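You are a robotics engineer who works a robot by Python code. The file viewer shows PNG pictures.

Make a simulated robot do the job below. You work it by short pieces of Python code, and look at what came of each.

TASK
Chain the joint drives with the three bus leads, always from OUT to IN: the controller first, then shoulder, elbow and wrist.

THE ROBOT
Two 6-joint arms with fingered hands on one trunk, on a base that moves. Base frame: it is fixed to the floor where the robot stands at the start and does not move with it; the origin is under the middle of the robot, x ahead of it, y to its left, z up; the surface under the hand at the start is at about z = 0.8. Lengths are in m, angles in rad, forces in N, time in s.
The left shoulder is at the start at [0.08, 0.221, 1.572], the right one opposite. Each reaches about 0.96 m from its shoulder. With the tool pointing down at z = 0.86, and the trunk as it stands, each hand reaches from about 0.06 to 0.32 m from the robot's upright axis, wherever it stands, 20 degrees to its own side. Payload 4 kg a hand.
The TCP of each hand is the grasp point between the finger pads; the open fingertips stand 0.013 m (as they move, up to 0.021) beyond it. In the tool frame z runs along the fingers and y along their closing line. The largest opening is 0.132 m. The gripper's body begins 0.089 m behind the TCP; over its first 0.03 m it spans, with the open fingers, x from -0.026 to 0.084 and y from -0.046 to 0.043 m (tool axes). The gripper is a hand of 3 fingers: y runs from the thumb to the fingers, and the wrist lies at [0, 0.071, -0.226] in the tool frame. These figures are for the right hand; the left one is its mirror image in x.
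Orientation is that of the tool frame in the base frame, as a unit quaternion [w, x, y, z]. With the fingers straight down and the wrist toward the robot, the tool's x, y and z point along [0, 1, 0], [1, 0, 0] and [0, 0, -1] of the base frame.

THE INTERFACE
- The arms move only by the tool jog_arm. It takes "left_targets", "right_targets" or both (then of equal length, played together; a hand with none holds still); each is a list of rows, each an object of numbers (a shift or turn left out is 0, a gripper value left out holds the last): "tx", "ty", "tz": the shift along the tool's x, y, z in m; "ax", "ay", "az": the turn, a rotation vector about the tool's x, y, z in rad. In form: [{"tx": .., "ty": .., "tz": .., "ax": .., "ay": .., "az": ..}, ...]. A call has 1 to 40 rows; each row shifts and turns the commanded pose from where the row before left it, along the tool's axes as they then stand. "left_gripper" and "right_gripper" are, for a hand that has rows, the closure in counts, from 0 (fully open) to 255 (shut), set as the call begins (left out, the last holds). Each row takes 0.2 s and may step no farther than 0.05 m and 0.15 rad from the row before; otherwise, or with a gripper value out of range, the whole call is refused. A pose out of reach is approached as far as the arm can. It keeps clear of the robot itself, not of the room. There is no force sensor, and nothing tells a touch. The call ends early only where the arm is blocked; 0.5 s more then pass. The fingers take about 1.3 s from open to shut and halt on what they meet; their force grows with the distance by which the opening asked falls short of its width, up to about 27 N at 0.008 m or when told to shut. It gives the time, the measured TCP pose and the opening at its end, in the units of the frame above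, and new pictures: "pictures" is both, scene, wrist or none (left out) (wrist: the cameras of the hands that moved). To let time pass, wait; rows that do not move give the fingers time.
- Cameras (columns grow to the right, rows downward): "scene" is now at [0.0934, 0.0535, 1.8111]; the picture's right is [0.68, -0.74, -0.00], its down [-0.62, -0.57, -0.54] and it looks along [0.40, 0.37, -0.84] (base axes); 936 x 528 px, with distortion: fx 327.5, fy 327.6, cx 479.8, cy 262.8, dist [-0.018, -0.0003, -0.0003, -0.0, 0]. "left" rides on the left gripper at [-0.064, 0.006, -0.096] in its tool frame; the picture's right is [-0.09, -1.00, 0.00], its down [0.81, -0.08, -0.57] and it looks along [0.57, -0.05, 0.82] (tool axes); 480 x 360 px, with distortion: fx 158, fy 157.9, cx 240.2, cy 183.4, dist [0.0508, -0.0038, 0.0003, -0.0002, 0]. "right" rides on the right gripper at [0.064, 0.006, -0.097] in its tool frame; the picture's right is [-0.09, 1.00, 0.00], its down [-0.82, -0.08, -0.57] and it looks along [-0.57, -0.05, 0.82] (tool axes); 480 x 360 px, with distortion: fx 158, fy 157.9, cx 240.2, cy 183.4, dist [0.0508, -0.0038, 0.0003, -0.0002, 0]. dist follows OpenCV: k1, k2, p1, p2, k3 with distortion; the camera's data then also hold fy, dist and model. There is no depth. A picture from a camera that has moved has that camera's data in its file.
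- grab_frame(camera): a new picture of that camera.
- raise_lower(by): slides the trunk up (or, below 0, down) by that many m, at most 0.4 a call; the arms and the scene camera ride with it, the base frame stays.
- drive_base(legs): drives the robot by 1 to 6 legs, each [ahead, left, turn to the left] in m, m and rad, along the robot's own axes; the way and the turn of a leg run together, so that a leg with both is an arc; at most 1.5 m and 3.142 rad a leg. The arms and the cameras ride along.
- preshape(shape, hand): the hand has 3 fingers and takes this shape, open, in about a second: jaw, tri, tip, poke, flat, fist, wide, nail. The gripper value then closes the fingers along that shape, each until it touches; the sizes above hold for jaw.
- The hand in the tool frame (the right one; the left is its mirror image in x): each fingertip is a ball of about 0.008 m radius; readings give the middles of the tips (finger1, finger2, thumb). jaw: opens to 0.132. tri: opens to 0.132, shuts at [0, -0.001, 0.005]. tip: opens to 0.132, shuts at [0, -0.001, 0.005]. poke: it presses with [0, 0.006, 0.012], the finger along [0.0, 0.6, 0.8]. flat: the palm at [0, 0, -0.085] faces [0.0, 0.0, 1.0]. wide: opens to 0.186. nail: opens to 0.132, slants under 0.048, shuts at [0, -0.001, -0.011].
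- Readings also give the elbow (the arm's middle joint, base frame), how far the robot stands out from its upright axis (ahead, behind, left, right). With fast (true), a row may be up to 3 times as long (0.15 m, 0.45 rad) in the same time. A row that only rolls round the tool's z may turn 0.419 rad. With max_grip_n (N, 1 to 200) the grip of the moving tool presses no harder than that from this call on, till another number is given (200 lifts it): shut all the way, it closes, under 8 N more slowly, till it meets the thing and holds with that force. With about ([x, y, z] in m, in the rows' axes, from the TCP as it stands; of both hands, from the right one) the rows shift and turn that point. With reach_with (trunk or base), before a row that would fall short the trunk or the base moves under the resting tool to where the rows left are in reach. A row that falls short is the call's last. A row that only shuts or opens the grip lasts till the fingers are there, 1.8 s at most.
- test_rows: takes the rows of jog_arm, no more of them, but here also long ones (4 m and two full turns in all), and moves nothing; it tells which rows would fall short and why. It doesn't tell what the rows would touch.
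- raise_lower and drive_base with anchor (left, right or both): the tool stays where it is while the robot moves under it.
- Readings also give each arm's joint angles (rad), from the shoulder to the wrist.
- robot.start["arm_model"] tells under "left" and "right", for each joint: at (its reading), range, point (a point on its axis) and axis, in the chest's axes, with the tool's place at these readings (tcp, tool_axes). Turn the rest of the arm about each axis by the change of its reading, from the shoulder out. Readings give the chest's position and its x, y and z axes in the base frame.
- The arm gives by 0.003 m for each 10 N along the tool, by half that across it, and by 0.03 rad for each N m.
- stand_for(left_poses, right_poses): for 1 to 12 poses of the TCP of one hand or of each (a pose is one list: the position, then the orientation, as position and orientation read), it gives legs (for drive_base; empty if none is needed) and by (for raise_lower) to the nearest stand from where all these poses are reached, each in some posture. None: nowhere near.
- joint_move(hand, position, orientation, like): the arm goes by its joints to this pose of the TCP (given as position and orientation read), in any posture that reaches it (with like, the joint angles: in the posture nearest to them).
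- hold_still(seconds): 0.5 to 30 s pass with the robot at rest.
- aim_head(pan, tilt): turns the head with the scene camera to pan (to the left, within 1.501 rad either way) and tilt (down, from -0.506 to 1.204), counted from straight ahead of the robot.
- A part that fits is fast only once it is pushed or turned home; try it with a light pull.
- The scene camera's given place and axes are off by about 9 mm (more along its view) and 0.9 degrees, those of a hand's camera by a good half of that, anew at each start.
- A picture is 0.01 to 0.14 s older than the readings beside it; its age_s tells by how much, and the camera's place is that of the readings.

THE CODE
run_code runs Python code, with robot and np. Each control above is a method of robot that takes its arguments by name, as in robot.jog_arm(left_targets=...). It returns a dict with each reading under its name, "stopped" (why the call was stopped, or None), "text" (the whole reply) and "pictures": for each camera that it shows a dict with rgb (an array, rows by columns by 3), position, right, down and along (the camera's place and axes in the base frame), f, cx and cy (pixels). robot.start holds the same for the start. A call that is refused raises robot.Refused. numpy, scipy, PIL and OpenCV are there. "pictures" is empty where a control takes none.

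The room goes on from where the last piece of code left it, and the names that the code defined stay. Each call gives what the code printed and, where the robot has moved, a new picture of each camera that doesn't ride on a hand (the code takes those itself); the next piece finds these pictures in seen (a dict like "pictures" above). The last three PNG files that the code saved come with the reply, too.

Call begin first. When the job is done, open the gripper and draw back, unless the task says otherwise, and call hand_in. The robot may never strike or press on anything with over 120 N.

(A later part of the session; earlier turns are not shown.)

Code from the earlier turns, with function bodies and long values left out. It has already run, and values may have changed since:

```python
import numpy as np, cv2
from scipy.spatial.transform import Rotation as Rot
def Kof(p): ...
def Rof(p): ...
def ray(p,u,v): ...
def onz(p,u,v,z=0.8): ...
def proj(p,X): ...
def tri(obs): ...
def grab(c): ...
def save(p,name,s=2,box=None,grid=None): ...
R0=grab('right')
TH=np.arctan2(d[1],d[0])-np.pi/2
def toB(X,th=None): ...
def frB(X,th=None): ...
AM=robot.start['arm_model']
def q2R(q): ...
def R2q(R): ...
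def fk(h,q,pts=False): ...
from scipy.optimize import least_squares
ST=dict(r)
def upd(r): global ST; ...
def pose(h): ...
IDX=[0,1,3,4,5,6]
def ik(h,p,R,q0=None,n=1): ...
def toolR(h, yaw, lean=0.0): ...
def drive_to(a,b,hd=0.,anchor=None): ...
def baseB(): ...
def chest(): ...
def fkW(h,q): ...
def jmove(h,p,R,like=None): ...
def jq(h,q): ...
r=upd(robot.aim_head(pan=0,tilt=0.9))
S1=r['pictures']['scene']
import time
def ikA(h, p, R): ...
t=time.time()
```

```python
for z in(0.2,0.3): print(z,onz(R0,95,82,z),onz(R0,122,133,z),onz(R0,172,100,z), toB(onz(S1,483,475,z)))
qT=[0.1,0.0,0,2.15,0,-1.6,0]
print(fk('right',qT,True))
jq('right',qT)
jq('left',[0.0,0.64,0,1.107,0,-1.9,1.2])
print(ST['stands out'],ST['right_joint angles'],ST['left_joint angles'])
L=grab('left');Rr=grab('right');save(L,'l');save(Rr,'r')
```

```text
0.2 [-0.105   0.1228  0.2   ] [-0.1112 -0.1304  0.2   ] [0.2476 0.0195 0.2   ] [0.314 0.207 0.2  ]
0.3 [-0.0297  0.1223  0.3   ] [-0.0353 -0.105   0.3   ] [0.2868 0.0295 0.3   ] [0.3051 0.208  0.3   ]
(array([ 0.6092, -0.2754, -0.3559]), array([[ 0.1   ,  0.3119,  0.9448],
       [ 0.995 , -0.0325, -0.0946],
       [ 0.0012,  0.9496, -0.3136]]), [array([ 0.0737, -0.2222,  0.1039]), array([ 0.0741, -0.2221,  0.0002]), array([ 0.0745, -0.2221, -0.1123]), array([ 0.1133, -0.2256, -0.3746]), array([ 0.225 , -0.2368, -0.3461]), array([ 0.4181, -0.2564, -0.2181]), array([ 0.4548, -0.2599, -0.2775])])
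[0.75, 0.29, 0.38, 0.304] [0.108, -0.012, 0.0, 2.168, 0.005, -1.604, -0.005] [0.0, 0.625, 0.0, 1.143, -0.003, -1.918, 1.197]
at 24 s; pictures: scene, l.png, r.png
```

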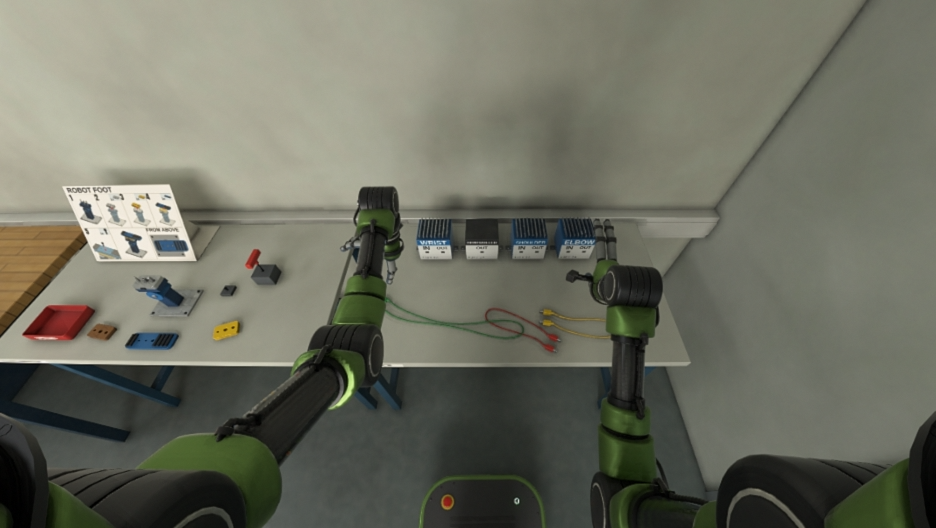

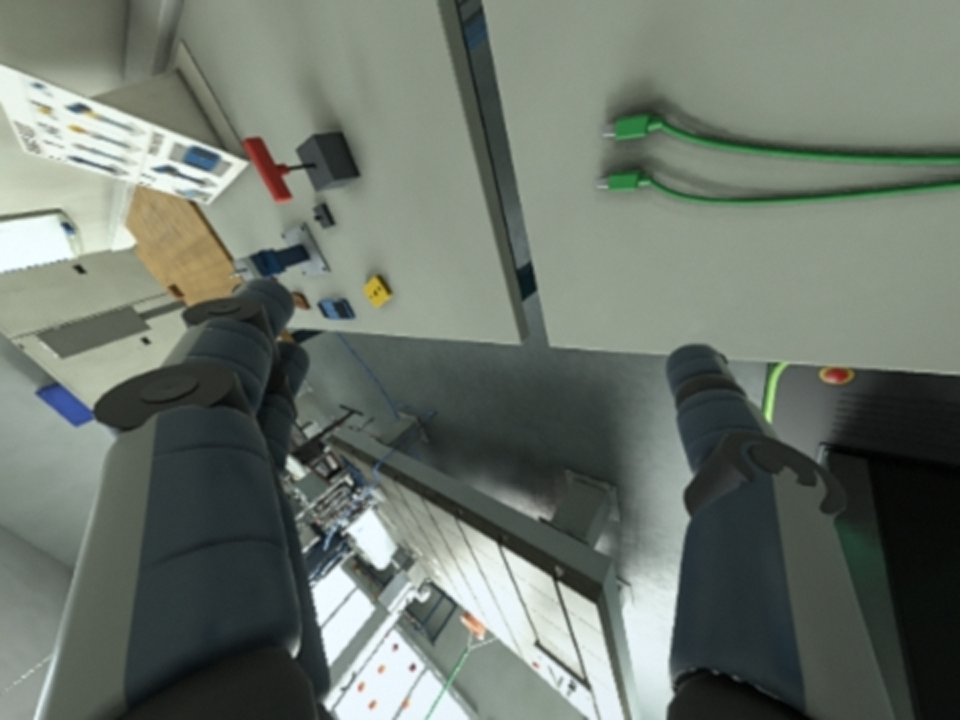

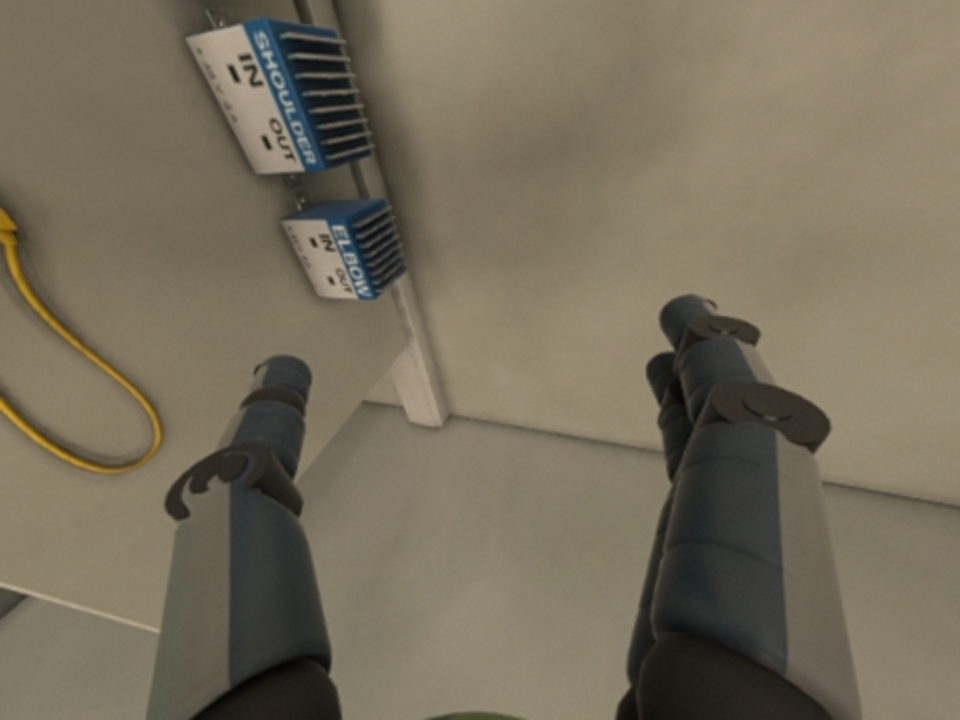

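```python
def RB(): return Rot.from_rotvec([0,0,TH]).as_matrix()
def poseB(h):
    p,R=pose(h);return RB().T@p,RB().T@R
CMD={}
def sync(h): CMD[h]=poseB(h)
def rows_to(p0,R0,p1,R1,step=0.025,astep=0.1):
    rv=Rot.from_matrix(R0.T@R1).as_rotvec()
    n=int(max(1,np.ceil(np.linalg.norm(p1-p0)/step-1e-6),np.ceil(np.linalg.norm(rv)/astep-1e-6)))
    rows=[];R=R0.copy()
    for i in range(n):
        t=R.T@(p1-p0)/n;a=rv/n
        rows.append(dict(tx=float(t[0]),ty=float(t[1]),tz=float(t[2]),ax=float(a[0]),ay=float(a[1]),az=float(a[2])))
        R=R@Rot.from_rotvec(a).as_matrix()
    return rows
def err(h):
    p,R=poseB(h);return (p-CMD[h][0])*1000,np.degrees(Rot.from_matrix(R@CMD[h][1].T).as_rotvec())
def go(h,p=None,R=None,d=None,grip=None,step=0.025,astep=0.1,resync=False,quiet=False,**kw):
    if resync or h not in CMD: sync(h)
    p0,R0=CMD[h]
    p1=np.array(p,float) if p is not None else p0.copy()
    if d is not None: p1=p1+np.array(d,float)
    R1=R0 if R is None else R
    rows=rows_to(p0,R0,p1,R1,step,astep)
    for i in range(0,len(rows),40):
        a={h+'_targets':rows[i:i+40]}
        if grip is not None: a[h+'_gripper']=int(grip)
        r=upd(robot.jog_arm(**a,**kw))
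        if r.get('stopped'): break
    CMD[h]=(p1,R1)
    e=err(h)
    if not quiet: print(h,'at',poseB(h)[0],'err mm',e[0].round(1),'deg',e[1].round(2),'w',ST[h+'_grip_width'],'q',np.round(ST[h+'_joint angles'],2))
    if r.get('stopped'): print(r['text'][:400]);sync(h)
    return r
def jB(h,p,R,like=None):
    r=jmove(h,RB()@np.array(p),RB()@R,like);CMD[h]=(np.array(p,float),R);print(h,poseB(h)[0],err(h),ST[h+'_joint angles']);return r
def ikB(h,p,R,q0=None,base=None,cz=None):
    c,C=chest()
    if base is not None:
        C=Rot.from_rotvec([0,0,TH+base[2]]).as_matrix();c=frB([base[0],base[1],c[2]])
    if cz is not None: c=np.array([c[0],c[1],cz])
    return ik(h,C.T@(RB()@np.array(p)-c),C.T@RB()@R,q0=q0 if q0 is not None else ST[h+'_joint angles'],n=1)
def grabB(c):
    p=dict(grab(c))
    for k in('position','right','down','along'): p[k]=RB().T@p[k]
    if c!='scene': p['tool']=poseB(c)
    p['name']=c
    return p
drive_to(0.28,-0.04,0)
upd(robot.raise_lower(by=-0.03))
Rg=toolR('left',np.pi/2,0.0)
q,e=ikB('left',[0.72,-0.02,0.93],Rg,q0=[-.3,.5,0,1,0,-1.8,0]);print(q,e)
q2,e2=ikB('left',[0.72,-0.02,0.82],Rg,q0=q);print(q2,e2)
print(ST['chest position'],ST['stands out'])
```

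```text
base [ 0.2879 -0.0331  0.0027]
[-0.4749  0.2691  0.      1.2046  0.3391 -2.0071  0.5585] 0.04939994180219574
[-0.4542  0.378   0.      0.8075  0.2938 -1.8229  0.4286] 4.941615777528523e-10
[0.281, 0.0716, 1.543] [0.75, 0.29, 0.38, 0.304]
at 28 s; pictures: scene
```

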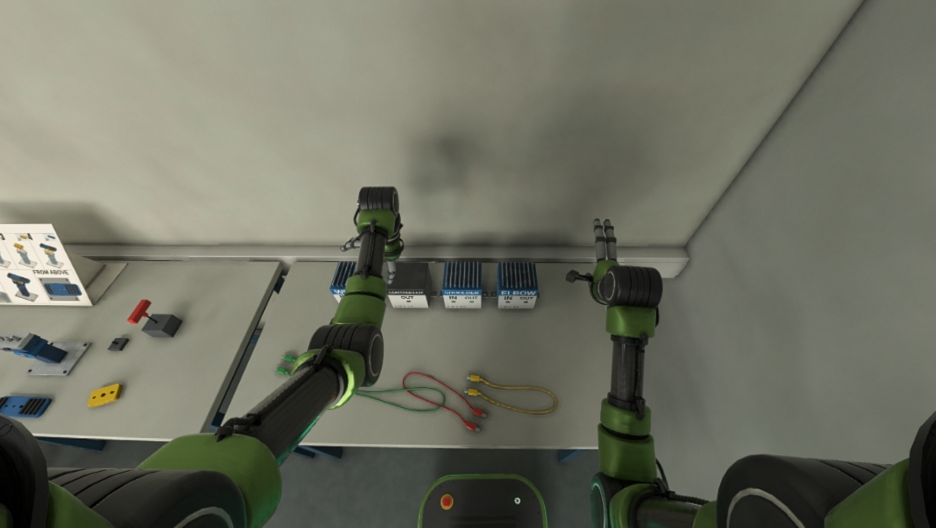

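```python
S2=grabB('scene')
Ri=toolR('left',0,0.35)
q,e=ikB('left',[0.86,0.2,0.93],Ri,q0=[0,.5,0,1,-.7,-1.4,-1]);print(q,e)
jB('left',[0.86,0.2,0.95],Ri,q)
A=[grabB('left')];save(A[-1],'a0',grid=20)
go('left',[0.88,0.2,0.88])
A.append(grabB('left'));save(A[-1],'a1',grid=20)
go('left',[0.88,0.08,0.88])
A.append(grabB('left'));save(A[-1],'a2',grid=20)
```

```text
[-0.1409  0.12    0.      1.4615 -0.7492 -1.4058 -1.2455] 9.889090812769345e-14
left [0.8598 0.201  0.9494] (array([-0.1877,  0.9697, -0.6   ]), array([-0.1876,  0.3017, -0.3151])) [-0.141, 0.105, 0.0, 1.546, -0.742, -1.456, -1.297]
left at [0.8819 0.2012 0.8805] err mm [1.9 1.2 0.5] deg [-0.12  0.17 -0.19] w 0.132 q [-0.13  0.19  0.    1.23 -0.77 -1.28 -1.14]
left at [0.8814 0.0789 0.8792] err mm [ 1.4 -1.1 -0.8] deg [ 0.26 -0.03  0.13] w 0.132 q [-0.39  0.29  0.    1.09 -0.78 -1.44 -0.92]
at 35 s; pictures: scene, a0.png, a1.png, a2.png
```

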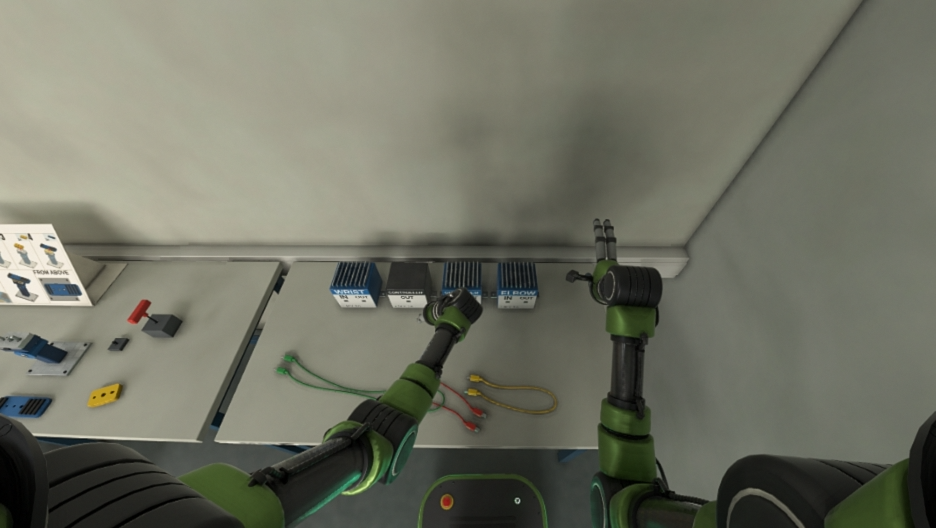

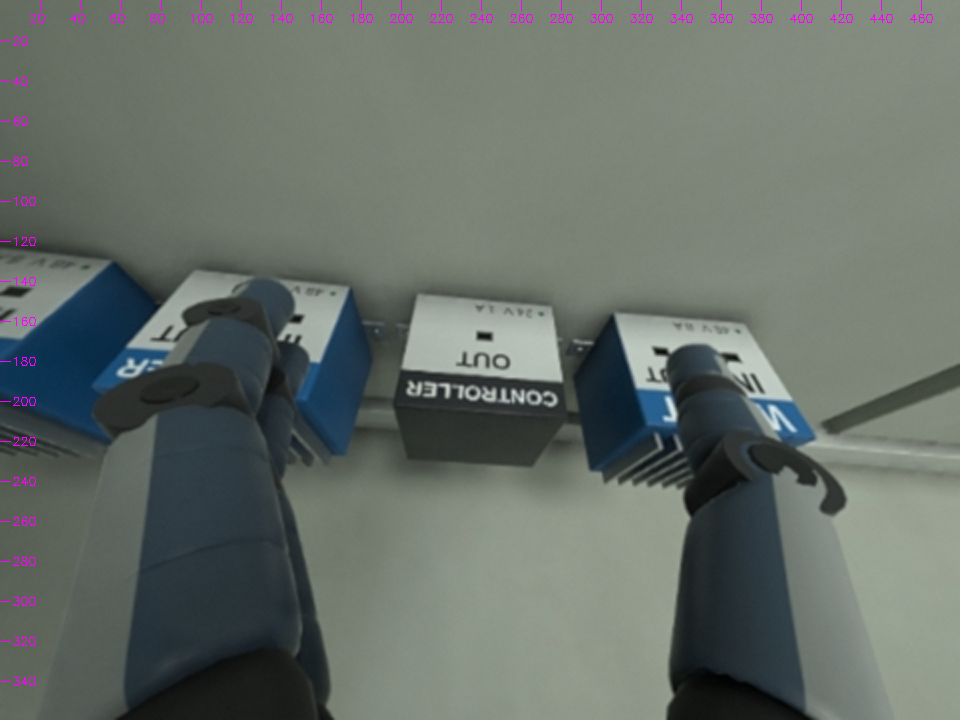

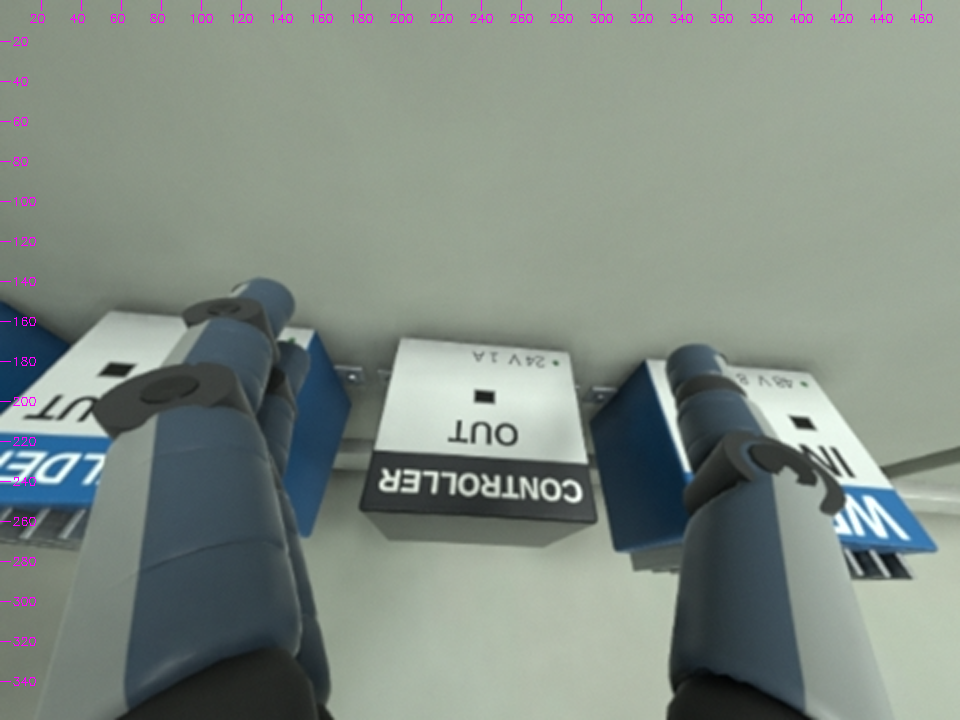

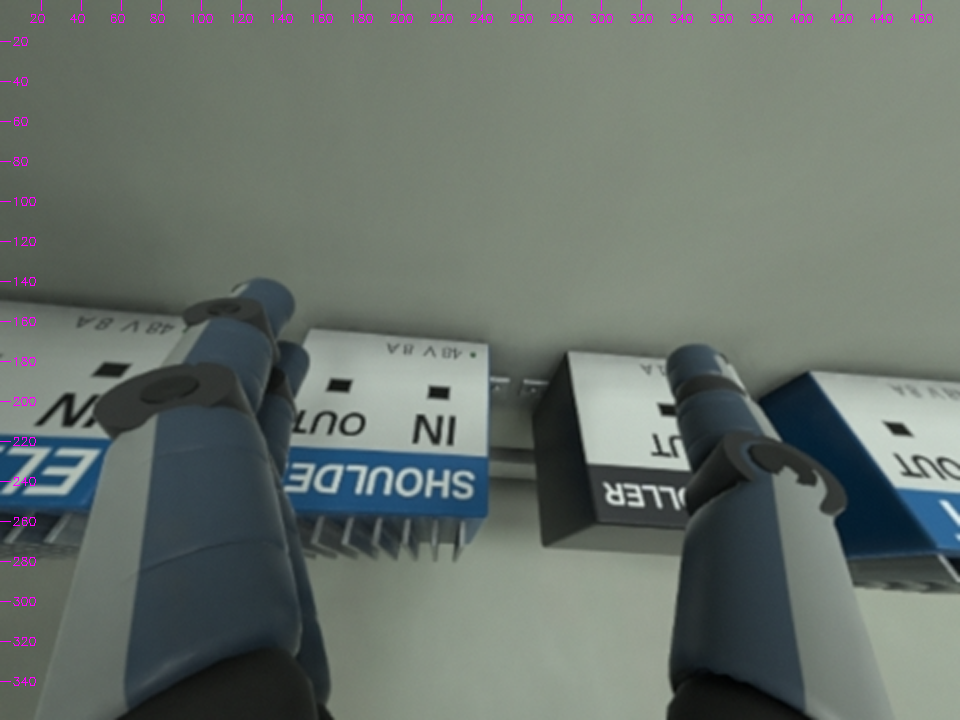

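```python
from scipy import ndimage as ndi
def blob(p,u,v,w=12,dbg=False):
    g=p['rgb'].astype(float).mean(2)
    u0,v0=int(round(u)),int(round(v))
    if u0-w<0 or v0-w<0 or u0+w+1>g.shape[1] or v0+w+1>g.shape[0]: return None
    G=g[v0-w:v0+w+1,u0-w:u0+w+1]
    bg=np.percentile(G,75);lo=G[w-5:w+6,w-5:w+6].min()
    if bg-lo<50: return None
    lab,n=ndi.label(G<(bg+lo)/2)
    sub=G[w-5:w+6,w-5:w+6];i,j=np.unravel_index(sub.argmin(),sub.shape);m=lab==lab[i+w-5,j+w-5]
    if m[0].any() or m[-1].any() or m[:,0].any() or m[:,-1].any(): return None
    md=ndi.binary_dilation(m,iterations=2);ring=ndi.binary_dilation(m,iterations=3)&~md
    bg=np.median(G[ring]);lo=np.percentile(G[m],30)
    W=np.clip((bg-G)/(bg-lo),0,1)*md;W[W<.1]=0
    yy,xx=np.mgrid[:2*w+1,:2*w+1]
    return np.array([(W*xx).sum()/W.sum()+u0-w,(W*yy).sum()/W.sum()+v0-w,W.sum()])
o=[(A[0],*blob(A[0],242,168)[:2]),(A[1],*blob(A[1],242,198)[:2])]
print('cOUT',tri(o))
print('sOUT',tri([(A[1],*blob(A[1],59,185)[:2]),(A[2],*blob(A[2],170,192)[:2])]))
print('wIN',tri([(A[1],*blob(A[1],401,211)[:2]),(A[0],365.5,178)]))
for p,u,v in[(A[1],200.5,169),(A[1],284,176),(A[1],180,255),(A[1],298,261)]:
    o,d=ray(p,u,v);print(o+d*(0.98-o[0])/d[0])
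```

```text
cOUT (array([0.9685, 0.208 , 0.8442]), [array([-0.1, -0. ]), array([0.1, 0. ])])
sOUT (array([ 0.959 , -0.0006,  0.8484]), [array([-0. ,  0.2]), array([ 0. , -0.2])])
wIN (array([0.9682, 0.4176, 0.8462]), [array([ 0., -0.]), array([-0.,  0.])])
[0.98   0.1436 0.7916]
[0.98   0.2744 0.7925]
[0.98   0.1436 0.9137]
[0.98   0.2743 0.9135]
at 35 s; pictures: none, as the robot has not moved
```

```python
def rollR(R,ang):
    return Rot.from_rotvec([ang,0,0]).as_matrix()@R
views=[((0.90,0.03,0.86),0.0,0.5,0),((0.89,0.10,0.87),0.5,0.35,0),((0.89,0.12,0.90),-0.45,0.35,0),((0.89,0.10,0.93),0,0.0,0),((0.89,0.12,0.86),0.0,0.7,0),((0.89,0.2,0.88),0,0.35,0.35),((0.89,0.2,0.88),0,0.35,-0.35),((0.89,0.25,0.87),-0.5,0.3,0),((0.89,0.25,0.87),0.5,0.3,0),((0.90,0.208,0.85),0.0,0.35,0)]
for pp,yaw,lean,roll in views:
    R=rollR(toolR('left',yaw,lean),roll)
    q,e=ikB('left',pp,R)
    if e>1e-3: print('skip',pp,yaw,lean,roll,e);continue
    go('left',pp,R);robot.hold_still(seconds=0.5);upd(robot.hold_still(seconds=0.5))
    A.append(grabB('left'))
def mont(ims,name,cols=3,s=1):
    ims=[i['rgb'] if isinstance(i,dict) else i for i in ims]
    while len(ims)%cols: ims.append(np.zeros_like(ims[0]))
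    M=np.vstack([np.hstack(ims[i:i+cols]) for i in range(0,len(ims),cols)]);save(M,name,s=s)
mont(A[3:],'m',cols=4)
print(ST['chest position'],ST['robot x, y, heading'])
```

```text
left at [0.8991 0.0303 0.8596] err mm [-0.9  0.3 -0.4] deg [-0.13  0.18  0.26] w 0.132 q [-0.5   0.38  0.    0.86 -0.87 -1.33 -0.63]
left at [0.8906 0.1002 0.8707] err mm [0.6 0.2 0.7] deg [-0.02  0.01  0.17] w 0.132 q [-0.37  0.5   0.    0.73 -0.67 -1.63 -0.48]
left at [0.8911 0.1199 0.901 ] err mm [ 1.1 -0.1  1. ] deg [ 0.08 -0.16  0.17] w 0.132 q [-0.23  0.16  0.    1.33 -0.7  -1.1  -1.46]
left at [0.8907 0.1003 0.9305] err mm [0.7 0.3 0.5] deg [ 0.02  0.11 -0.25] w 0.132 q [-0.3   0.49  0.    0.97 -0.67 -1.67 -1.28]
left at [0.8919 0.1191 0.8596] err mm [ 1.9 -0.9 -0.4] deg [-0.04  0.26  0.2 ] w 0.132 q [-0.36  0.15  0.    1.1  -1.01 -1.15 -0.56]
left at [0.8897 0.2007 0.8798] err mm [-0.3  0.7 -0.2] deg [-0.32  0.09  0.21] w 0.132 q [-0.28  0.31  0.    0.95 -1.12 -1.41 -0.93]
left at [0.8898 0.2009 0.8803] err mm [-0.2  0.9  0.3] deg [-0.05  0.09  0.04] w 0.132 q [ 0.04  0.2   0.    1.25 -0.38 -1.18 -1.34]
left at [0.8887 0.2511 0.8685] err mm [-1.3  1.1 -1.5] deg [-0.    0.27  0.11] w 0.132 q [ 0.07  0.18  0.    1.23 -0.58 -0.86 -1.77]
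left at [0.8909 0.25   0.87  ] err mm [0.9 0.  0. ] deg [ 0.06 -0.14 -0.02] w 0.132 q [-0.07  0.39  0.    0.92 -0.73 -1.52 -0.78]
left at [0.9001 0.2087 0.8491] err mm [ 0.1  0.7 -0.9] deg [-0.02  0.27  0.06] w 0.132 q [-0.11  0.28  0.    1.01 -0.81 -1.18 -1.05]
[0.2812, 0.0721, 1.5429] [0.2808, 0.0716, 0.367]
at 65 s; pictures: scene, m.png
```

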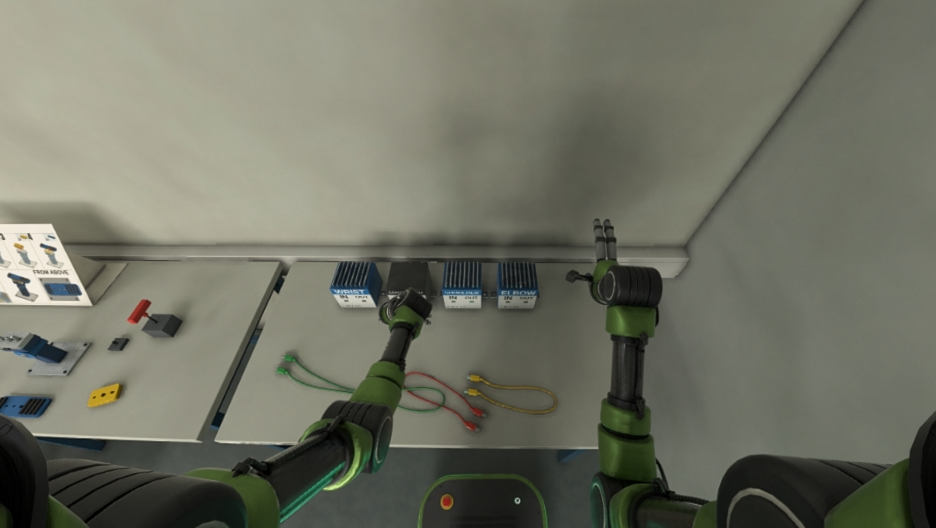

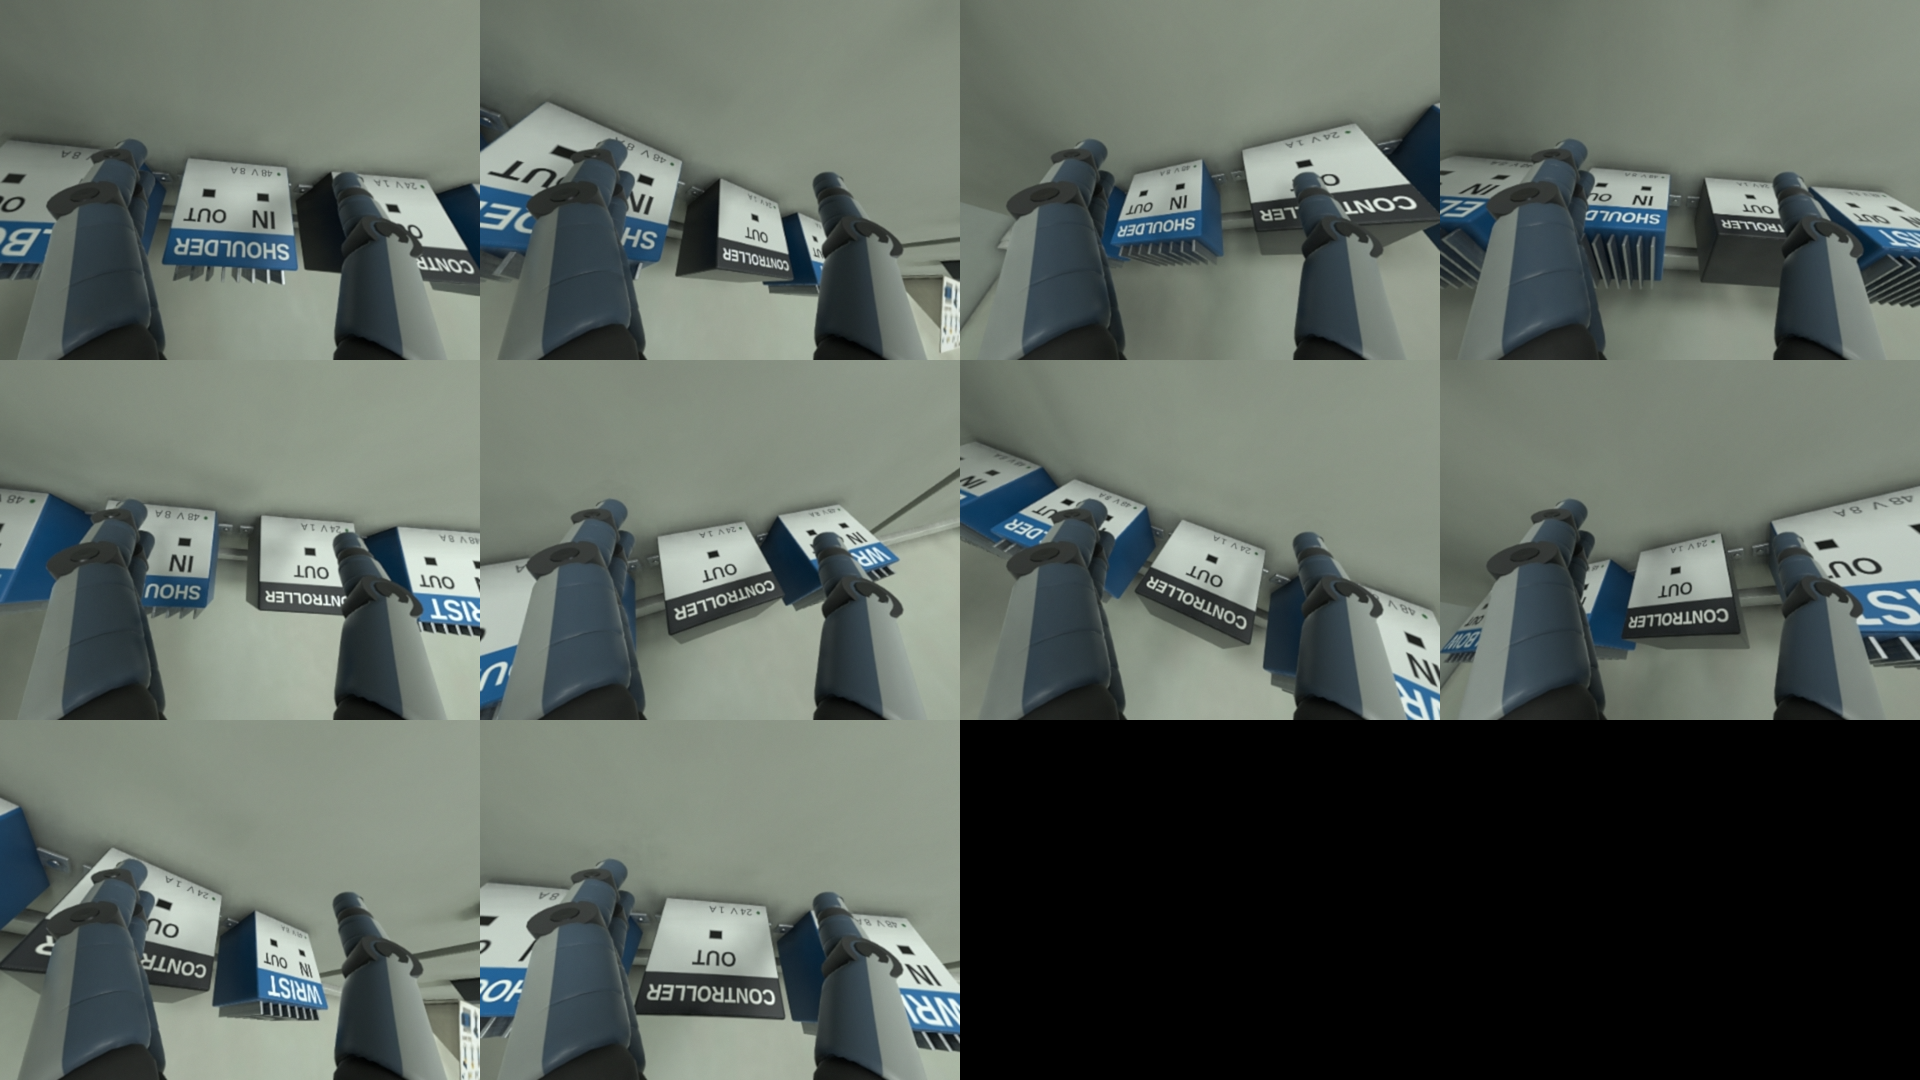

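```python
SK=dict(wIN=[.968,.4176,.846],wOUT=[.968,.358,.846],cOUT=[.968,.208,.845],sIN=[.965,.06,.846],sOUT=[.963,-.001,.847],eIN=[.963,-.12,.847],eOUT=[.963,-.18,.847])
SK={k:np.array(v) for k,v in SK.items()}
def mount(p):
    t,R=p['tool'];return R.T@(p['position']-t),R.T@Rof(p)
MNT0={'left':mount(A[1])};print([mount(a)[0] for a in A[:4]])
MNT={}
def withm(p,m,dp=None):
    t,R=p['tool']
    if dp is not None: t=t+dp[:3];R=Rot.from_rotvec(dp[3:]).as_matrix()@R
    q=dict(p);Rc=R@m[1];q['position']=t+R@m[0];q['right'],q['down'],q['along']=Rc.T;return q
def collect(P,SK,tol=6):
    obs=[]
    for i,p in enumerate(P):
        for k,X in SK.items():
            if (X-p['position'])@p['along']<0.03: continue
            u,v=proj(p,X)[0]
            if not(15<u<465 and 15<v<345): continue
            b=blob(p,u,v,w=14)
            if b is None: continue
            c=proj(p,X+np.array([[0,.006,.004],[0,-.006,.004],[0,-.006,-.004],[0,.006,-.004]]));ar=cv2.contourArea(c.astype(np.float32))
            if np.hypot(b[0]-u,b[1]-v)<tol and .6<b[2]/ar<1.8: obs.append((i,k,b[0],b[1],b[2]/ar))
    return obs
def ba(P,obs,m0,SK,sp=0.0004,sr=0.002,fixm=False):
    ks=sorted({o[1] for o in obs});n=len(P)
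    def un(x):
        m=(m0[0]+x[:3],m0[1]@Rot.from_rotvec(x[3:6]).as_matrix())
        return m,{k:SK[k]+x[6+3*i:9+3*i] for i,k in enumerate(ks)},x[6+3*len(ks):].reshape(n,6)
    def f(x):
        m,S,D=un(x);Q=[withm(p,m,D[i]) for i,p in enumerate(P)]
        r=[(proj(Q[i],S[k])[0]-[u,v])/0.25 for i,k,u,v,_ in obs]
        w=1e3 if fixm else 1
        return np.r_[np.ravel(r),w*x[:3]/.005,w*x[3:6]/.01,x[6:6+3*len(ks)]/.02,(D/np.array([sp]*3+[sr]*3)).ravel()]
    s=least_squares(f,np.zeros(6+3*len(ks)+6*n),loss='soft_l1',x_scale=1e-3)
    m,S,D=un(s.x);sd=np.sqrt(np.diag(np.linalg.inv(s.jac.T@s.jac)))
    print('rms px',np.sqrt(np.mean(s.fun[:2*len(obs)]**2))*.25,'n',len(obs),'mount d',s.x[:6]*1000,'sd',sd[:6]*1000,'pose rms',D.std(0)*1000)
    for i,k in enumerate(ks): print(k,S[k],(sd[6+3*i:9+3*i]*1000).round(2),sum(o[1]==k for o in obs))
    return m,S,D
obs=collect(A,SK);print([(o[0],o[1],round(o[4],2)) for o in obs])
m,S,D=ba(A,obs,MNT0['left'],SK)
SK.update(S);obs=collect([withm(a,m) for a in A],SK,3)
m,S,D=ba(A,obs,MNT0['left'],SK);MNT['left']=m;SK.update(S)
```

```text
[array([-0.0637,  0.0072, -0.0963]), array([-0.0654,  0.0074, -0.0955]), array([-0.0645,  0.005 , -0.0964]), array([-0.0651,  0.0074, -0.0942])]
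[(0, 'wIN', np.float64(1.57)), (0, 'cOUT', np.float64(1.16)), (1, 'wIN', np.float64(1.14)), (1, 'cOUT', np.float64(1.21)), (1, 'sOUT', np.float64(1.27)), (2, 'wOUT', np.float64(1.17)), (2, 'sIN', np.float64(1.21)), (2, 'sOUT', np.float64(1.2)), (3, 'cOUT', np.float64(1.27)), (3, 'sIN', np.float64(1.24)), (3, 'sOUT', np.float64(1.23)), (4, 'wOUT', np.float64(1.2)), (4, 'cOUT', np.float64(1.18)), (4, 'sIN', np.float64(1.32)), (5, 'cOUT', np.float64(1.25)), (5, 'sIN', np.float64(1.2)), (5, 'sOUT', np.float64(1.19)), (6, 'wIN', np.float64(1.22)), (6, 'wOUT', np.float64(1.19)), (6, 'cOUT', np.float64(1.16)), (6, 'sIN', np.float64(1.23)), (6, 'sOUT', np.float64(1.2)), (6, 'eIN', np.float64(1.31)), (7, 'wOUT', np.float64(1.23)), (7, 'cOUT', np.float64(1.24)), (7, 'sIN', np.float64(1.3)), (8, 'wIN', np.float64(1.12)), (8, 'wOUT', np.float64(1.19)), (8, 'cOUT', np.float64(1.25)), (9, 'wIN', np.float64(1.23)), (9, 'cOUT', np.float64(1.23)), (9, 'sOUT', np.float64(1.2)), (9, 'eIN', np.float64(1.31)), (10, 'cOUT', np.float64(1.23)), (11, 'wIN', np.float64(1.12)), (11, 'wOUT', np.float64(1.13)), (11, 'cOUT', np.float64(1.3)), (12, 'wIN', np.float64(1.21)), (12, 'cOUT', np.float64(1.28))]
rms px 0.10104532932923478 n 39 mount d [5.4763 0.6408 2.6281 4.3329 2.9366 0.5582] sd [0.8711 0.7794 1.0451 3.5939 2.7829 2.425 ] pose rms [0.1964 0.4623 0.2929 0.7881 0.4815 1.5261]
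cOUT [0.9682 0.207  0.8457] [0.57 0.71 0.96] 12
eIN [ 0.9634 -0.1222  0.8461] [1.33 1.77 1.58] 2
sIN [0.9659 0.0574 0.8459] [0.73 0.74 1.03] 6
sOUT [ 0.9657 -0.0028  0.8456] [0.93 0.87 1.07] 6
wIN [0.9699 0.413  0.8465] [1.42 1.8  1.28] 7
wOUT [0.9698 0.355  0.8461] [1.04 1.33 1.15] 6
rms px 0.09961061810434166 n 43 mount d [ 5.7892  0.3329  2.3397  5.1626  3.7267 -0.0211] sd [0.8094 0.7792 1.0126 2.9381 2.7969 2.3716] pose rms [0.2691 0.4656 0.2647 0.8676 0.4902 1.5092]
cOUT [0.9684 0.2075 0.8459] [0.6  0.68 0.97] 12
eIN [ 0.964  -0.1218  0.8461] [1.31 1.58 1.39] 3
eOUT [ 0.9609 -0.1803  0.8473] [2.57 3.53 1.55] 2
sIN [0.9663 0.0578 0.8461] [0.72 0.74 1.03] 6
sOUT [ 0.9663 -0.0025  0.8456] [0.91 0.86 1.06] 6
wIN [0.97   0.414  0.8466] [1.5  1.83 1.31] 7
wOUT [0.9708 0.357  0.8456] [0.96 1.   1.14] 7
at 65 s; pictures: none, as the robot has not moved
```

```python
ms=[mount(a) for a in A]
print(np.array([x[0] for x in ms])*1000)
Rm=Rot.from_matrix([x[1] for x in ms]).mean().as_matrix();print(Rm.T)
print(np.array([Rot.from_matrix(Rm.T@x[1]).as_rotvec() for x in ms])*1000)
NOM={'left':(np.mean([x[0] for x in ms],0),Rm)};print(NOM)
def toolcam(p):
    m=NOM[p['name']];R=Rof(p)@m[1].T;q=dict(p);q['tool']=(p['position']-R@m[0],R);return q
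A2=[toolcam(a) for a in A]
m2,S2_,D=ba(A2,obs,NOM['left'],SK);print(m2[0])
print((D*1000).round(2))
```

```text
[[-63.6554   7.2145 -96.2526]
 [-65.3504   7.4323 -95.4984]
 [-64.5146   4.9512 -96.4444]
 [-65.1157   7.3912 -94.1503]
 [-65.5467   7.309  -95.5468]
 [-64.262    7.1662 -95.416 ]
 [-63.7148   6.0861 -96.377 ]
 [-65.037    6.2071 -96.8283]
 [-63.4877   7.2774 -96.4775]
 [-64.7955   6.1375 -96.0236]
 [-61.9591   6.6755 -97.0387]
 [-65.8254   5.2654 -94.8418]
 [-63.6127   6.2952 -96.0251]]
[[-0.0921 -0.9957 -0.    ]
 [ 0.8147 -0.0754 -0.575 ]
 [ 0.5726 -0.053   0.8181]]
[[-1.7328  2.1466 -1.1377]
 [-0.4207 -0.4321  0.2922]
 [ 1.1781 -2.1302 -0.8149]
 [-1.6833 -2.8446  2.5887]
 [ 1.3227 -1.3364 -1.8453]
 [ 0.3145  0.8348 -0.6769]
 [-0.3619  0.422   1.9272]
 [ 0.6633  0.8751 -2.1945]
 [-2.0301  1.9726  0.4313]
 [ 2.2864  0.4112 -0.0001]
 [-0.8057  0.1243  1.1404]
 [ 1.5812 -0.808  -2.1133]
 [-0.3119  0.7648  2.4029]]
{'left': (array([-0.0644,  0.0066, -0.0959]), array([[-0.0921,  0.8147,  0.5726],
       [-0.9957, -0.0754, -0.053 ],
       [-0.    , -0.575 ,  0.8181]]))}
rms px 0.09284681487389783 n 43 mount d [3.6073 4.1853 4.8404 3.6176 3.9093 2.6206] sd [0.8071 0.8054 0.8719 2.8794 2.6753 2.5544] pose rms [0.207  0.3785 0.6206 0.588  0.5748 1.226 ]
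cOUT [0.9684 0.2046 0.8436] [0.72 0.7  0.82] 12
eIN [ 0.9625 -0.1245  0.8437] [1.35 1.52 1.35] 3
eOUT [ 0.9594 -0.1809  0.8445] [2.44 2.94 1.43] 2
sIN [0.9655 0.0549 0.8438] [0.81 0.76 0.89] 6
sOUT [ 0.965  -0.0051  0.8434] [0.95 0.83 0.94] 6
wIN [0.971  0.4126 0.8444] [1.51 1.77 1.23] 7
wOUT [0.9712 0.3546 0.8436] [1.02 0.88 1.02] 7
[-0.0608  0.0108 -0.0911]
[[-0.35  0.05  0.09  0.96  0.46  1.96]
 [-0.03  0.29  0.54 -0.42 -0.7   0.27]
 [-0.02 -0.34 -0.03 -0.3   0.08 -1.7 ]
 [-0.05 -0.06  0.29  0.21 -0.36  0.29]
 [ 0.07  1.14  0.67  0.67 -0.75  0.89]
 [ 0.32  0.02  0.12 -0.25 -0.59  0.35]
 [-0.01  0.24 -0.42 -0.6   0.61  0.74]
 [-0.06 -0.24 -0.12 -0.11  0.24 -0.57]
 [-0.01  0.03 -0.2  -0.44  0.37 -0.27]
 [ 0.16 -0.28 -0.27  0.23  0.32 -3.03]
 [ 0.07  0.29 -1.18  1.07  0.72  0.41]
 [ 0.26 -0.16  1.54  1.13 -1.04 -1.04]
 [-0.47 -0.3  -0.37 -0.13  0.52  0.7 ]]
at 65 s; pictures: none, as the robot has not moved
```

```python
NOM['left']=(np.array([-0.0642,0.0063,-0.096]),Rm)
Mx=np.diag([-1,1,1.])
Rr_=Mx@Rm@Mx;NOM['right']=(np.array([0.0642,0.0063,-0.0966]),Rr_);print(Rr_.T)
def avgpose(p):
    q=toolcam(p);t=(q['tool'][0]+p['tool'][0])/2;R=Rot.from_matrix([q['tool'][1],p['tool'][1]]).mean().as_matrix()
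    q=dict(p);q['tool']=(t,R);return q
A3=[avgpose(a) for a in A]
m,S,D=ba(A3,obs,NOM['left'],SK);MNT['left']=m;SK.update(S);print(m[0])
def shot(h,wait=0.5):
    if wait: upd(robot.hold_still(seconds=wait))
    p=avgpose(grabB(h));p['cmd']=CMD.get(h);p['base']=baseB()
    return withm(p,MNT.get(h,NOM[h]))
print(onz(S2,477,379,0.805),onz(S2,474,393,0.805))
go('left',[0.85,0.15,0.92],toolR('left',0.3,0.2))
upd(robot.raise_lower(by=0.035));sync('left')
Rg=toolR('left',np.pi/2,0.0)
q,e=ikB('left',[0.72,-0.02,0.88],Rg,q0=[-.3,.5,0,1,0,-1.8,0]);print(q,e)
go('left',[0.72,-0.02,0.88],Rg)
Y=[shot('left')];save(Y[-1],'y0',grid=20)
```

```text
[[-0.0921  0.9957  0.    ]
 [-0.8147 -0.0754 -0.575 ]
 [-0.5726 -0.053   0.8181]]
rms px 0.09172151763041254 n 43 mount d [4.2314 2.8604 3.8387 4.154  3.0149 0.6971] sd [0.7642 0.7337 0.9098 2.7674 2.572  2.1506] pose rms [0.1583 0.3076 0.2234 0.5152 0.3322 1.1071]
cOUT [0.9684 0.2059 0.8448] [0.62 0.65 0.87] 12
eIN [ 0.9632 -0.1231  0.8453] [1.27 1.5  1.29] 3
eOUT [ 0.9598 -0.18    0.8465] [2.35 2.96 1.38] 2
sIN [0.9659 0.0563 0.8451] [0.75 0.7  0.92] 6
sOUT [ 0.9656 -0.0039  0.8448] [0.89 0.8  0.96] 6
wIN [0.9706 0.4131 0.8453] [1.45 1.76 1.21] 7
wOUT [0.9712 0.3558 0.8444] [0.93 0.85 1.04] 7
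[-0.06    0.0092 -0.0922]
[ 0.7355 -0.0235  0.805 ] [ 0.6946 -0.015   0.805 ]
left at [0.8501 0.1501 0.9182] err mm [ 0.1  0.1 -1.8] deg [-0.06 -0.18 -0.07] w 0.132 q [-0.26  0.27  0.    1.27 -0.69 -1.75 -1.  ]
[-0.4537  0.3264  0.      0.977   0.3048 -1.9356  0.4645] 6.353711979958505e-10
left at [0.794  0.0761 0.9197] err mm [74.  96.1 39.7] deg [  5.59  -4.4  -40.73] w 0.132 q [-0.36  0.33  0.    1.1  -0.34 -2.02 -0.36]
at 70 s; pictures: scene, y0.png
```

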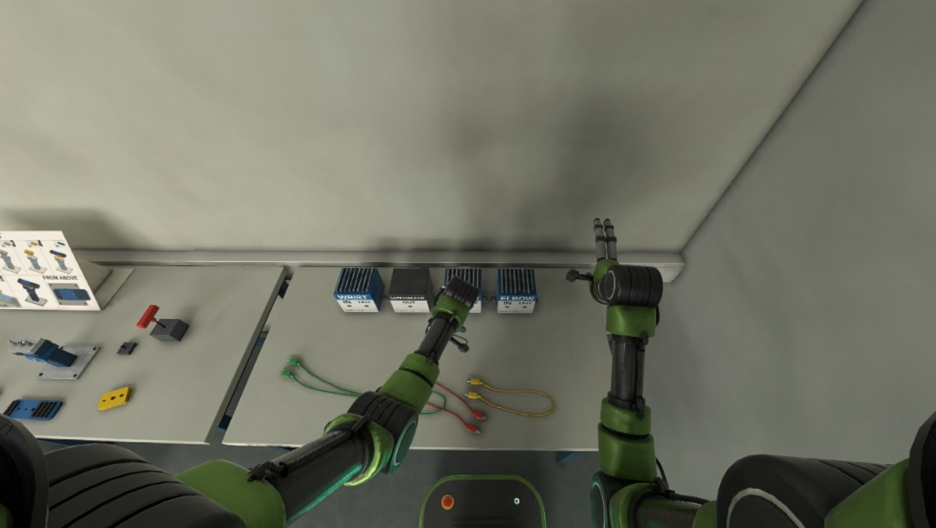

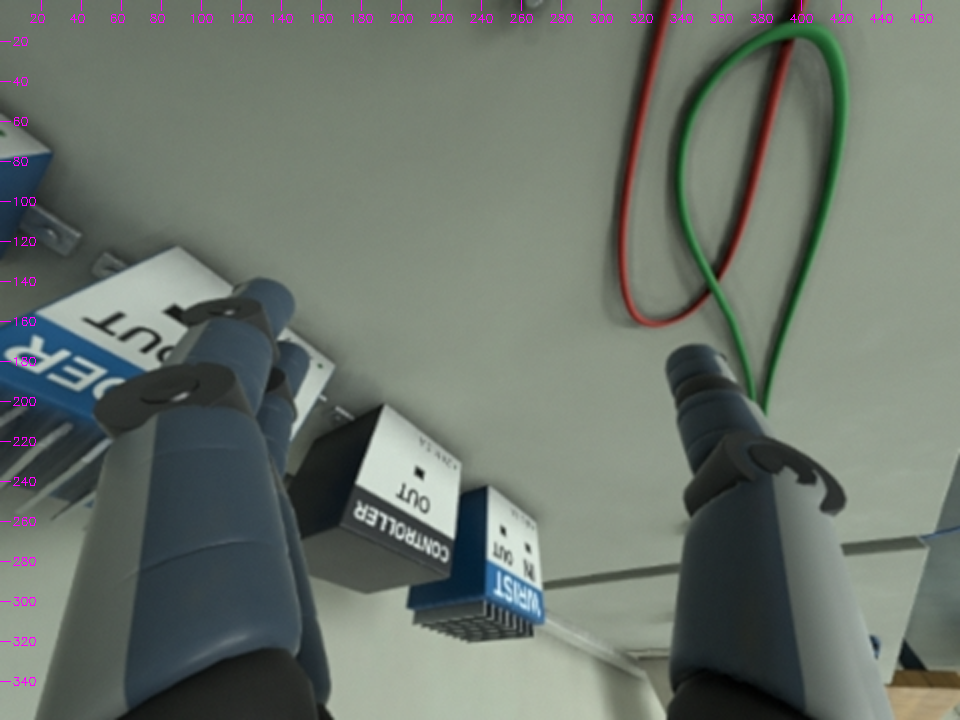

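```python
_go=go
def go(h,*a,**k):
    r=_go(h,*a,**k)
    e=err(h)
    if np.linalg.norm(e[0])>8 or np.linalg.norm(e[1])>3: print('!!',r['text'][:300])
    return r
sync('left')
go('left',d=[0,0,-0.035])
go('left',[0.72,-0.02,0.87],Rg)
Y=[shot('left')];save(Y[-1],'y0',grid=20)
```

```text
left at [0.7941 0.076  0.8842] err mm [ 0.9  0.1 -1.1] deg [-0.14  0.08 -0.  ] w 0.132 q [-0.37  0.36  0.    0.95 -0.32 -1.9  -0.32]
left at [ 0.7189 -0.0199  0.8705] err mm [-1.1  0.1  0.5] deg [0.12 0.22 0.07] w 0.132 q [-0.46  0.33  0.    0.95  0.3  -1.91  0.46]
at 74 s; pictures: scene, y0.png
```

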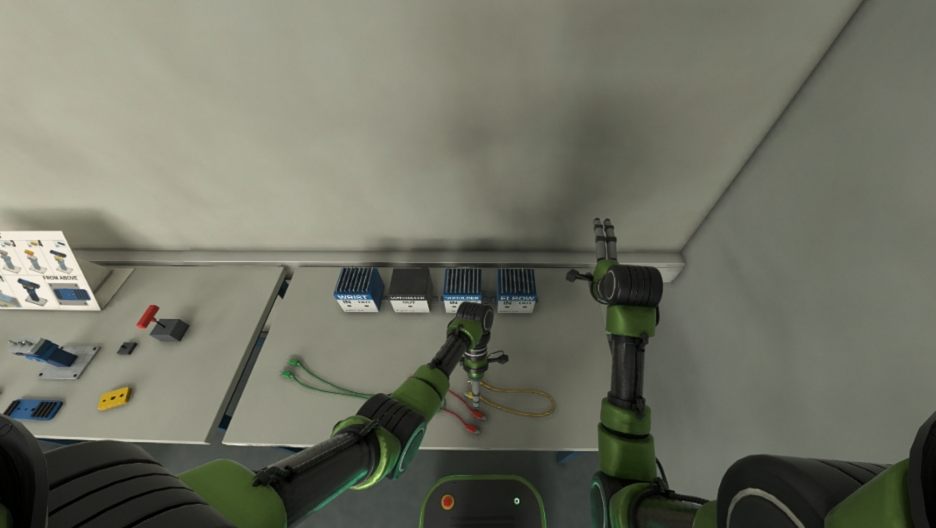

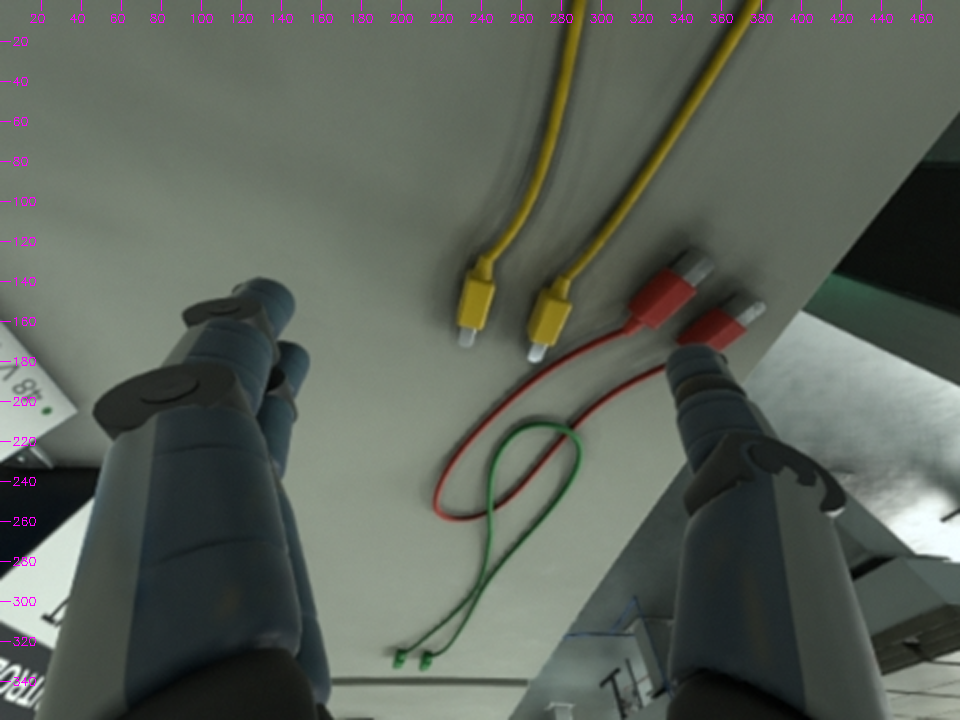

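```python
for pp,yaw,lean in[((0.72,0.0,0.845),np.pi/2,0),((0.76,0.0,0.85),np.pi/2+0.6,0),((0.70,-0.03,0.85),np.pi/2-0.9,0.2),((0.72,0.03,0.85),np.pi/2,-0.45)]:
    R=toolR('left',yaw,lean);q,e=ikB('left',pp,R)
    if e>1e-3: print('skip',pp);continue
    go('left',pp,R);Y.append(shot('left'))
def crop(p,X,w=40,s=6):
    u,v=np.round(proj(p,X)[0]).astype(int);u=int(np.clip(u,w,p['rgb'].shape[1]-w));v=int(np.clip(v,w,p['rgb'].shape[0]-w))
    im=cv2.resize(p['rgb'][v-w:v+w,u-w:u+w],None,fx=s,fy=s,interpolation=cv2.INTER_CUBIC).copy()
    for x in range(((u-w)//10+1)*10,u+w,10):
        X_=int((x-u+w+.5)*s);cv2.line(im,(X_,0),(X_,8),(255,0,255),1);cv2.putText(im,str(x),(X_-12,20),0,.4,(255,0,255),1)
    for y in range(((v-w)//10+1)*10,v+w,10):
        Y_=int((y-v+w+.5)*s);cv2.line(im,(0,Y_),(8,Y_),(255,0,255),1);cv2.putText(im,str(y),(10,Y_+4),0,.4,(255,0,255),1)
    return im,(u-w,v-w,s)
Xy=onz(Y[0],257,153,0.81);print(Xy)
mont([crop(p,Xy,50,6)[0] for p in Y],'m',cols=3)
```

```text
left at [ 0.7186 -0.0005  0.8461] err mm [-1.4 -0.5  1.1] deg [0.06 0.32 0.07] w 0.132 q [-0.42  0.34  0.    0.84  0.27 -1.83  0.4 ]
left at [ 0.7586 -0.0005  0.8509] err mm [-1.4 -0.5  0.9] deg [ 0.16  0.02 -0.05] w 0.132 q [-0.32  0.38  0.    0.81  0.54 -1.64  0.83]
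left at [ 0.6997 -0.0305  0.8508] err mm [-0.3 -0.5  0.8] deg [-0.08  0.07  0.21] w 0.132 q [-0.72  0.31  0.    0.9  -0.28 -1.88 -0.1 ]
left at [0.7195 0.0294 0.8494] err mm [-0.5 -0.6 -0.6] deg [-0.27 -0.2   0.33] w 0.132 q [-0.14  0.24  0.    0.94  0.46 -1.85 -0.05]
[ 0.7033 -0.0137  0.81  ]
at 85 s; pictures: scene, m.png
```

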